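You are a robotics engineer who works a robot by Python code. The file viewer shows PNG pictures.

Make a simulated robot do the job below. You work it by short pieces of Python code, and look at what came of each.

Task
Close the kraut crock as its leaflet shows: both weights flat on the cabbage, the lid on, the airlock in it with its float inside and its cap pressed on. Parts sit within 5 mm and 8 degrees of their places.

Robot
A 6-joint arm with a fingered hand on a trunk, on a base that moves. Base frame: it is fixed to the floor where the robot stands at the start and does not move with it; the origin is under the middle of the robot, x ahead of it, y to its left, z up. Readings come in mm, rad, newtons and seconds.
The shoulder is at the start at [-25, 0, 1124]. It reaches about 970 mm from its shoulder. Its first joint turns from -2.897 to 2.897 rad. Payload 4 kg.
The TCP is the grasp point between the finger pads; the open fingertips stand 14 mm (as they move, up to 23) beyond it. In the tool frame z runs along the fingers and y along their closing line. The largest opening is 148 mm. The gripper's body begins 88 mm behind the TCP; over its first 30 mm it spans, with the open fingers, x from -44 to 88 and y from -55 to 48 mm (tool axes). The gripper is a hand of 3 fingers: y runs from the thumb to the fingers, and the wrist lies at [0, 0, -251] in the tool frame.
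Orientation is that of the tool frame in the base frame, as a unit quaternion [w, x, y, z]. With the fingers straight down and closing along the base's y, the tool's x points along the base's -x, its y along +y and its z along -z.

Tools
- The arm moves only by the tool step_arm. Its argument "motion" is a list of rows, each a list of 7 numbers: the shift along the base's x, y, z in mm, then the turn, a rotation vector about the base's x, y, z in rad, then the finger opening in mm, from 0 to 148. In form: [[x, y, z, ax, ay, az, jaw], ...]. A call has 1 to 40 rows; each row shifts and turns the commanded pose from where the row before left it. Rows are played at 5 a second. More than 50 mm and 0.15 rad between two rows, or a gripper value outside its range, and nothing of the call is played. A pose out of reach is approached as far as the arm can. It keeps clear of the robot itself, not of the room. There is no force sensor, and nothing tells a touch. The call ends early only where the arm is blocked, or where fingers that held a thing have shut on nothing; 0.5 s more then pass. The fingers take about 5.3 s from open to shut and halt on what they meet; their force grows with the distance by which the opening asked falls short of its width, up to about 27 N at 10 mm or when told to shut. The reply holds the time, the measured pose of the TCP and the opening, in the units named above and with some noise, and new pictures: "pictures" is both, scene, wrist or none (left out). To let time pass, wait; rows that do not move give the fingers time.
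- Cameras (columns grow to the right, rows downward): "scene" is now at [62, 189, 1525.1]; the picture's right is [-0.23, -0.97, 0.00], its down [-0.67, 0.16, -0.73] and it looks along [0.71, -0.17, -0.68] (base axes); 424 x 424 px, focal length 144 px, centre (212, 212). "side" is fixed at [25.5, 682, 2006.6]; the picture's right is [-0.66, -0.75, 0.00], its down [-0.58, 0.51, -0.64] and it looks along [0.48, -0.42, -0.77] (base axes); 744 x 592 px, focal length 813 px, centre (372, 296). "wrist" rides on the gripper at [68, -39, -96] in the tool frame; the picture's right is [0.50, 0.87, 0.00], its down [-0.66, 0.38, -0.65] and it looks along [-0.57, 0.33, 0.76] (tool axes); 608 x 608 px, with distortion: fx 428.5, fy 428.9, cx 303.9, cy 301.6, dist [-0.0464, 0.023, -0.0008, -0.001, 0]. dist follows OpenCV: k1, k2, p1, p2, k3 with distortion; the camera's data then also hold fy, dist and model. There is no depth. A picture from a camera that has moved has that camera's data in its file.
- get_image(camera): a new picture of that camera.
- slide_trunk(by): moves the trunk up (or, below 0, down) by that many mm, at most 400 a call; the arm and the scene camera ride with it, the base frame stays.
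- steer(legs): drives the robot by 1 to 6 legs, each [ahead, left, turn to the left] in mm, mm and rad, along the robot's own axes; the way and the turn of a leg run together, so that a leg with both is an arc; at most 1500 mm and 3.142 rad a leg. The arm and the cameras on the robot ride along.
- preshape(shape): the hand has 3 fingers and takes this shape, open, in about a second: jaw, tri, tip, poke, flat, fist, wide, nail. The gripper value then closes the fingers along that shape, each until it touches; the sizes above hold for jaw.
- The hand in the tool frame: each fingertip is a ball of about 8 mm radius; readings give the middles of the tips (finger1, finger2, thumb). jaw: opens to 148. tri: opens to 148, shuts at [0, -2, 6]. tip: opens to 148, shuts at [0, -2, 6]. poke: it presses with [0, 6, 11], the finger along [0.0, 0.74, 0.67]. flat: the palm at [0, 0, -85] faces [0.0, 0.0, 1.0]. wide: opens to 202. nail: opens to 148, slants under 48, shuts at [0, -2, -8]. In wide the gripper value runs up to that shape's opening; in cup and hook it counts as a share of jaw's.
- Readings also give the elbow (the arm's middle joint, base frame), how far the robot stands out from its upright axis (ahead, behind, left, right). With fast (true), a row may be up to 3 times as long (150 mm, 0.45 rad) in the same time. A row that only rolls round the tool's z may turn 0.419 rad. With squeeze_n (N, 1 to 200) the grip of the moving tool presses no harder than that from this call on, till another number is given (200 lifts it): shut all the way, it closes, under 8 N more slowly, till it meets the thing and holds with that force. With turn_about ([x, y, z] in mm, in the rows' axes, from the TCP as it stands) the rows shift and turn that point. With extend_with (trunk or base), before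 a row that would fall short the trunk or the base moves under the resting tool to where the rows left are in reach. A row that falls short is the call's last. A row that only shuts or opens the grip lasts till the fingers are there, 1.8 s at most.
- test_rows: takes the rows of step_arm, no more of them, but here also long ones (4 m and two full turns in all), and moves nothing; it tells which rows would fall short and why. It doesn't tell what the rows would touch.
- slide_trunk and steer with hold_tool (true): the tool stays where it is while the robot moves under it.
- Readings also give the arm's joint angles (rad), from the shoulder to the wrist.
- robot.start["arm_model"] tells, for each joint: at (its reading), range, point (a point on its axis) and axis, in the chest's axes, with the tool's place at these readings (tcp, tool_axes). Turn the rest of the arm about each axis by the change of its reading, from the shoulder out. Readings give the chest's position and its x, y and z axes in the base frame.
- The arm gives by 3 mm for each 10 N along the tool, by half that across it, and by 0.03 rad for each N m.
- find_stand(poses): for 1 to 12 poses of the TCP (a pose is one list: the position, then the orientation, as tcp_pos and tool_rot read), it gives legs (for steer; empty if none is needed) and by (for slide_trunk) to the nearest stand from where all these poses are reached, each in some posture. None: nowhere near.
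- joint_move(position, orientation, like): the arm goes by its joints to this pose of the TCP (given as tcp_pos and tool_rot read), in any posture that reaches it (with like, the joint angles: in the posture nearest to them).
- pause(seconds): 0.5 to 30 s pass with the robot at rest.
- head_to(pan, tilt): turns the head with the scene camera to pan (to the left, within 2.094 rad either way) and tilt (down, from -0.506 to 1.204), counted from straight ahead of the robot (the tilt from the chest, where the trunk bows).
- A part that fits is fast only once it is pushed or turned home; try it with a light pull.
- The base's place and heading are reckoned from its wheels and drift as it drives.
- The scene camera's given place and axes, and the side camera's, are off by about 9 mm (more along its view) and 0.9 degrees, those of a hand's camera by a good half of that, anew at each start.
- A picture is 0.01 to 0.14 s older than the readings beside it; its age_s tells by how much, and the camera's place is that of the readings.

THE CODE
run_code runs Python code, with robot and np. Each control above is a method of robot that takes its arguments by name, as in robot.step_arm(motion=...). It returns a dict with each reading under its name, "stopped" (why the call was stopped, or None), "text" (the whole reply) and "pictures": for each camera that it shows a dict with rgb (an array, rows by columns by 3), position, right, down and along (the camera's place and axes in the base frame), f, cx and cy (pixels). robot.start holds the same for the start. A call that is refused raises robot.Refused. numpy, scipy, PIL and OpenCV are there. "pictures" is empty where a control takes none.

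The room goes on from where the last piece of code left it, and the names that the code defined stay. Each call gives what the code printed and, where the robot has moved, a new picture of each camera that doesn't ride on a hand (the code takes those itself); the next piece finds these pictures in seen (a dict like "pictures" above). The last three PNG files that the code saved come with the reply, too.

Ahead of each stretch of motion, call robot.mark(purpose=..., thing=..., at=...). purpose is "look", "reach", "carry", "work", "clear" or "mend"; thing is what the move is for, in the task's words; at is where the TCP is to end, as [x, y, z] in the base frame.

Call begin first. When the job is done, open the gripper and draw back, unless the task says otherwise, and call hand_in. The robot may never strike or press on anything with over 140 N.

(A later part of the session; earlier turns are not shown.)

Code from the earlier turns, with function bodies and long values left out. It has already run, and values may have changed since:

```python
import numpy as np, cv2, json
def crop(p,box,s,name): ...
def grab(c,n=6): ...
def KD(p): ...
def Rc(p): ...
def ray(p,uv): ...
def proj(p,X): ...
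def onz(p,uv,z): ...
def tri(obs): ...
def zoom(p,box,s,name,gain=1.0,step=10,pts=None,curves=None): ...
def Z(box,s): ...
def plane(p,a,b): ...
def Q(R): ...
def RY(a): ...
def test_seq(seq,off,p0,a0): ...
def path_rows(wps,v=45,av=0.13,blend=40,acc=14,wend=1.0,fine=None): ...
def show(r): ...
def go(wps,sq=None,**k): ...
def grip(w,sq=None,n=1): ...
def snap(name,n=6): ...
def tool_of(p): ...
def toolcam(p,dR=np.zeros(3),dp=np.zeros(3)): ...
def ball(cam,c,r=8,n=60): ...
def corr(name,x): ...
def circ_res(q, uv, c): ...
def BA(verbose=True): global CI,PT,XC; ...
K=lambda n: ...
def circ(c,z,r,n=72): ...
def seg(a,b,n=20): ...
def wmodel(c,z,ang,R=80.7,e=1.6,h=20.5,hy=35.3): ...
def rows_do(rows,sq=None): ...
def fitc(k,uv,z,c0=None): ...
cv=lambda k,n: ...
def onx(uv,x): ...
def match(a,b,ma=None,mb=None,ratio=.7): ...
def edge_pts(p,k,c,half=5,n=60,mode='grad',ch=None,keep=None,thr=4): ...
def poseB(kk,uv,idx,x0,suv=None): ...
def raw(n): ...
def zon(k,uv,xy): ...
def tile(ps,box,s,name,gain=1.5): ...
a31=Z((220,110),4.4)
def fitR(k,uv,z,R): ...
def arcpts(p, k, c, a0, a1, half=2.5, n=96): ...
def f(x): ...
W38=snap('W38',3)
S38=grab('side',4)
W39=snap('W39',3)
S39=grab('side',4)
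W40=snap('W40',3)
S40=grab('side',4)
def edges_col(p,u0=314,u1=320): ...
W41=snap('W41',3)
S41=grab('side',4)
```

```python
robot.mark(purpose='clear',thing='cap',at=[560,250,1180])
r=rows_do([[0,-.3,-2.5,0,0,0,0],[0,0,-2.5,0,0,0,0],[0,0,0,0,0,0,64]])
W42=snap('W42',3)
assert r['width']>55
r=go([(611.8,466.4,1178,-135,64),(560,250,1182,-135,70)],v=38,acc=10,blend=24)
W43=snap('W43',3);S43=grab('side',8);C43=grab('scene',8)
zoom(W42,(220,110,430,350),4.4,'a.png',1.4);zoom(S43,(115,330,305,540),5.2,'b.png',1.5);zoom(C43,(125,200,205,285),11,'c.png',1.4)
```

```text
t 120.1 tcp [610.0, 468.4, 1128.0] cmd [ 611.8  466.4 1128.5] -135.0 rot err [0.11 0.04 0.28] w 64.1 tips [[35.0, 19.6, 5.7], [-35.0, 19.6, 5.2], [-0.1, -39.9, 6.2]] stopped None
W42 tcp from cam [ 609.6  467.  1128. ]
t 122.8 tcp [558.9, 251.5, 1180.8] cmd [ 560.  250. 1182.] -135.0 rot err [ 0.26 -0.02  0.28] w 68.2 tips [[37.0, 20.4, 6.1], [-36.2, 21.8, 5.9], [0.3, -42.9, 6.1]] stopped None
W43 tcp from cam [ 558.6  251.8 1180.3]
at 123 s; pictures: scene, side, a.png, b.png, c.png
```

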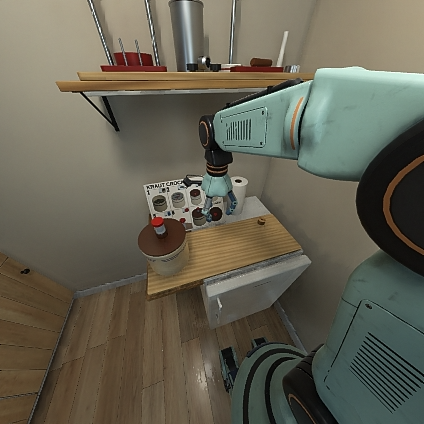

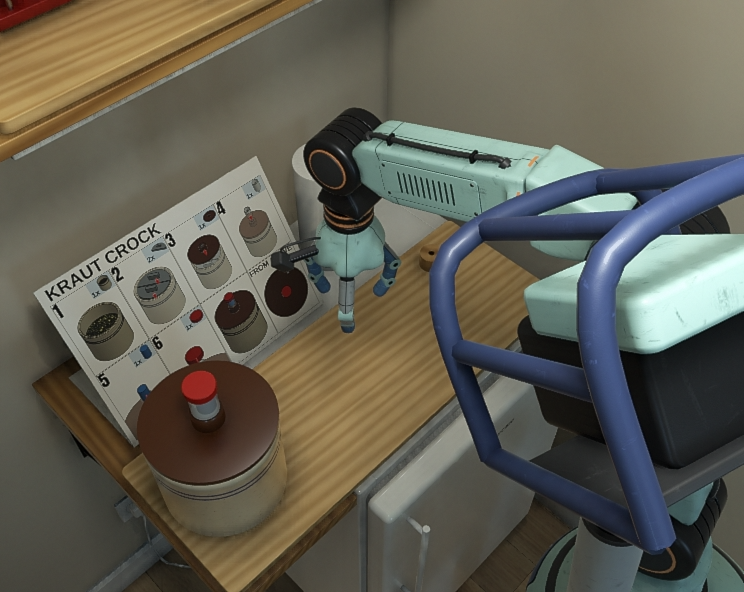

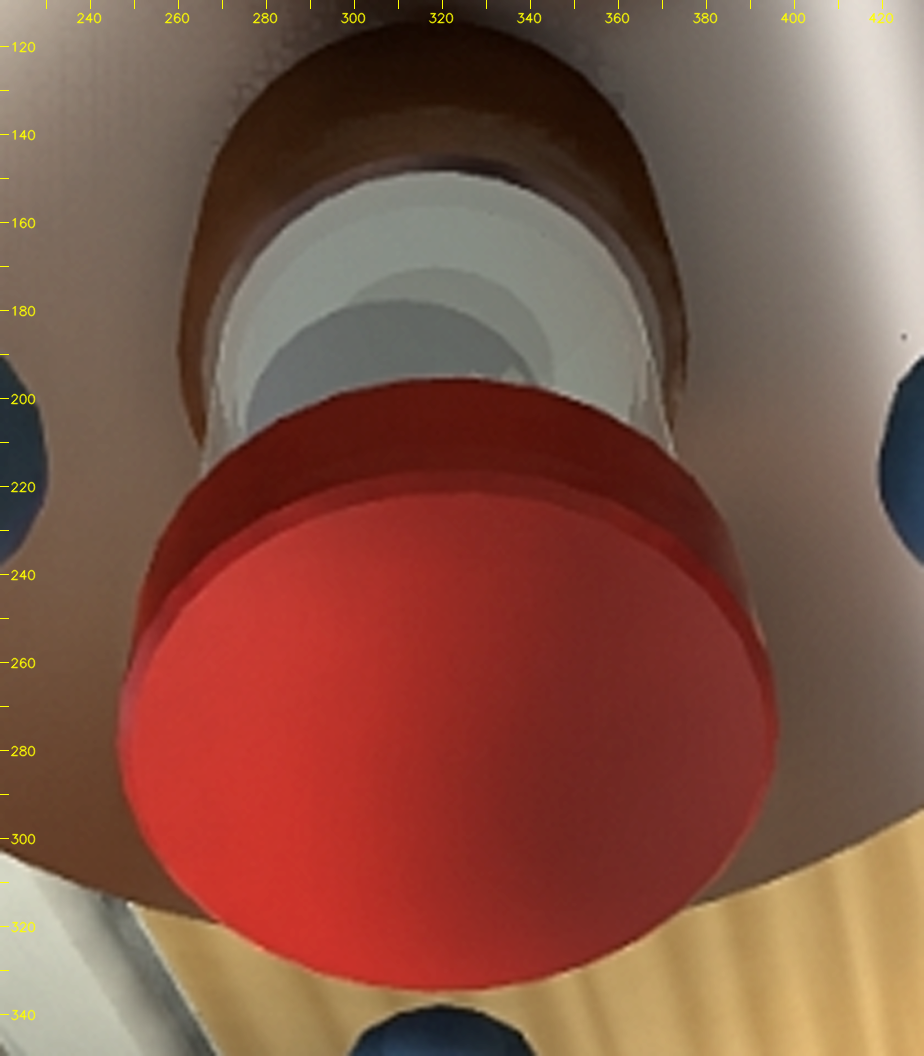

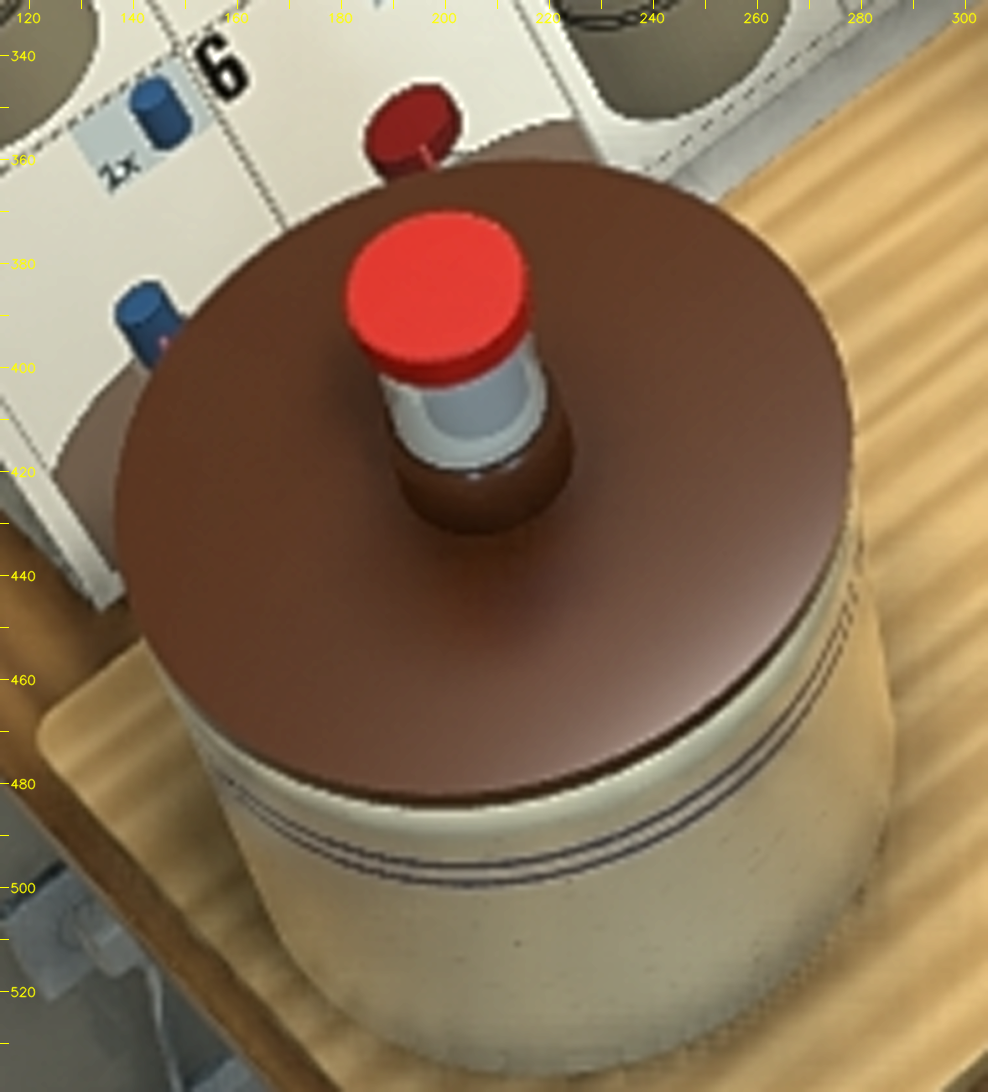

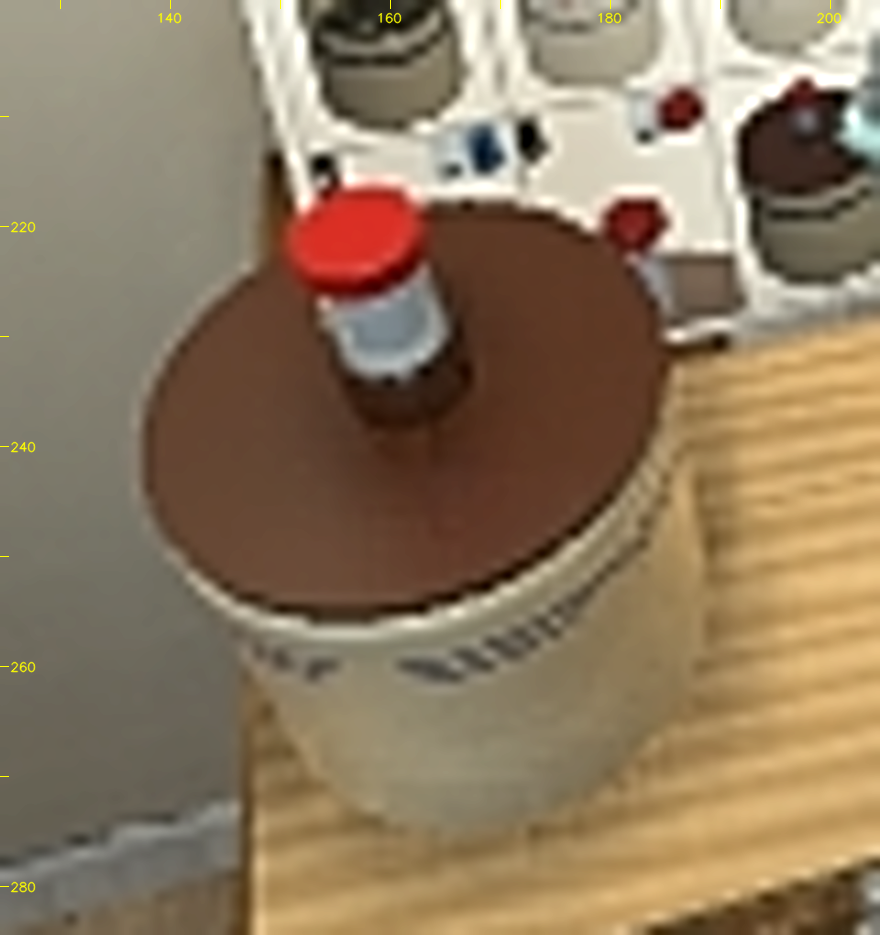

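```python
k=raw('W42');s43=Z((115,330),5.2)
ct=[a31(*q) for q in [(117,740),(150,860),(260,952),(440,991),(620,955),(735,860),(778,725),(720,580),(600,495),(450,468),(300,497),(170,595)]]
ab=[a31(*q) for q in [(216,345),(255,255),(335,192),(437,170),(540,193),(618,258),(655,345)]]
fb=[a31(*q) for q in [(247,410),(275,355),(330,314),(398,300),(465,314),(515,350),(537,385)]]
print('cap',fitc(k,ct,1125.3),'airlock base',fitR(k,ab,1071.3,19.65),'float',fitR(k,fb,1078.5,13.5))
print('cap top',tri([(k,proj(k,np.r_[fitc(k,ct,1125.3)[0][:2],1126.3])),(K('S'),s43(437,285))]))
lid=[s43(*q) for q in [(525,159),(400,178),(280,235),(180,325),(128,420),(114,510),(140,630),(220,730),(330,781),(450,797),(600,772),(720,710),(810,610),(854,450),(830,325),(760,232),(650,174)]]
print('lid',fitc(K('S'),lid,1044.5),'crock',CI['stripeU'][:2].round(1),CI['cab'][:2].round(1))
```

```text
cap (array([608.62, 465.65,  22.85]), 0.17) airlock base (array([609.1 , 466.78]), np.float64(0.18)) float (array([605.18, 465.4 ]), np.float64(0.03))
cap top (array([ 608.6,  466.7, 1127.1]), [0.4, 0.4])
lid (array([607.35, 466.56,  97.3 ]), 0.76) crock [607.3 468.2] [608.8 466.3]
at 123 s; pictures: none, as the robot has not moved
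```

Request:
hand_in()

```text
Handed in.
```

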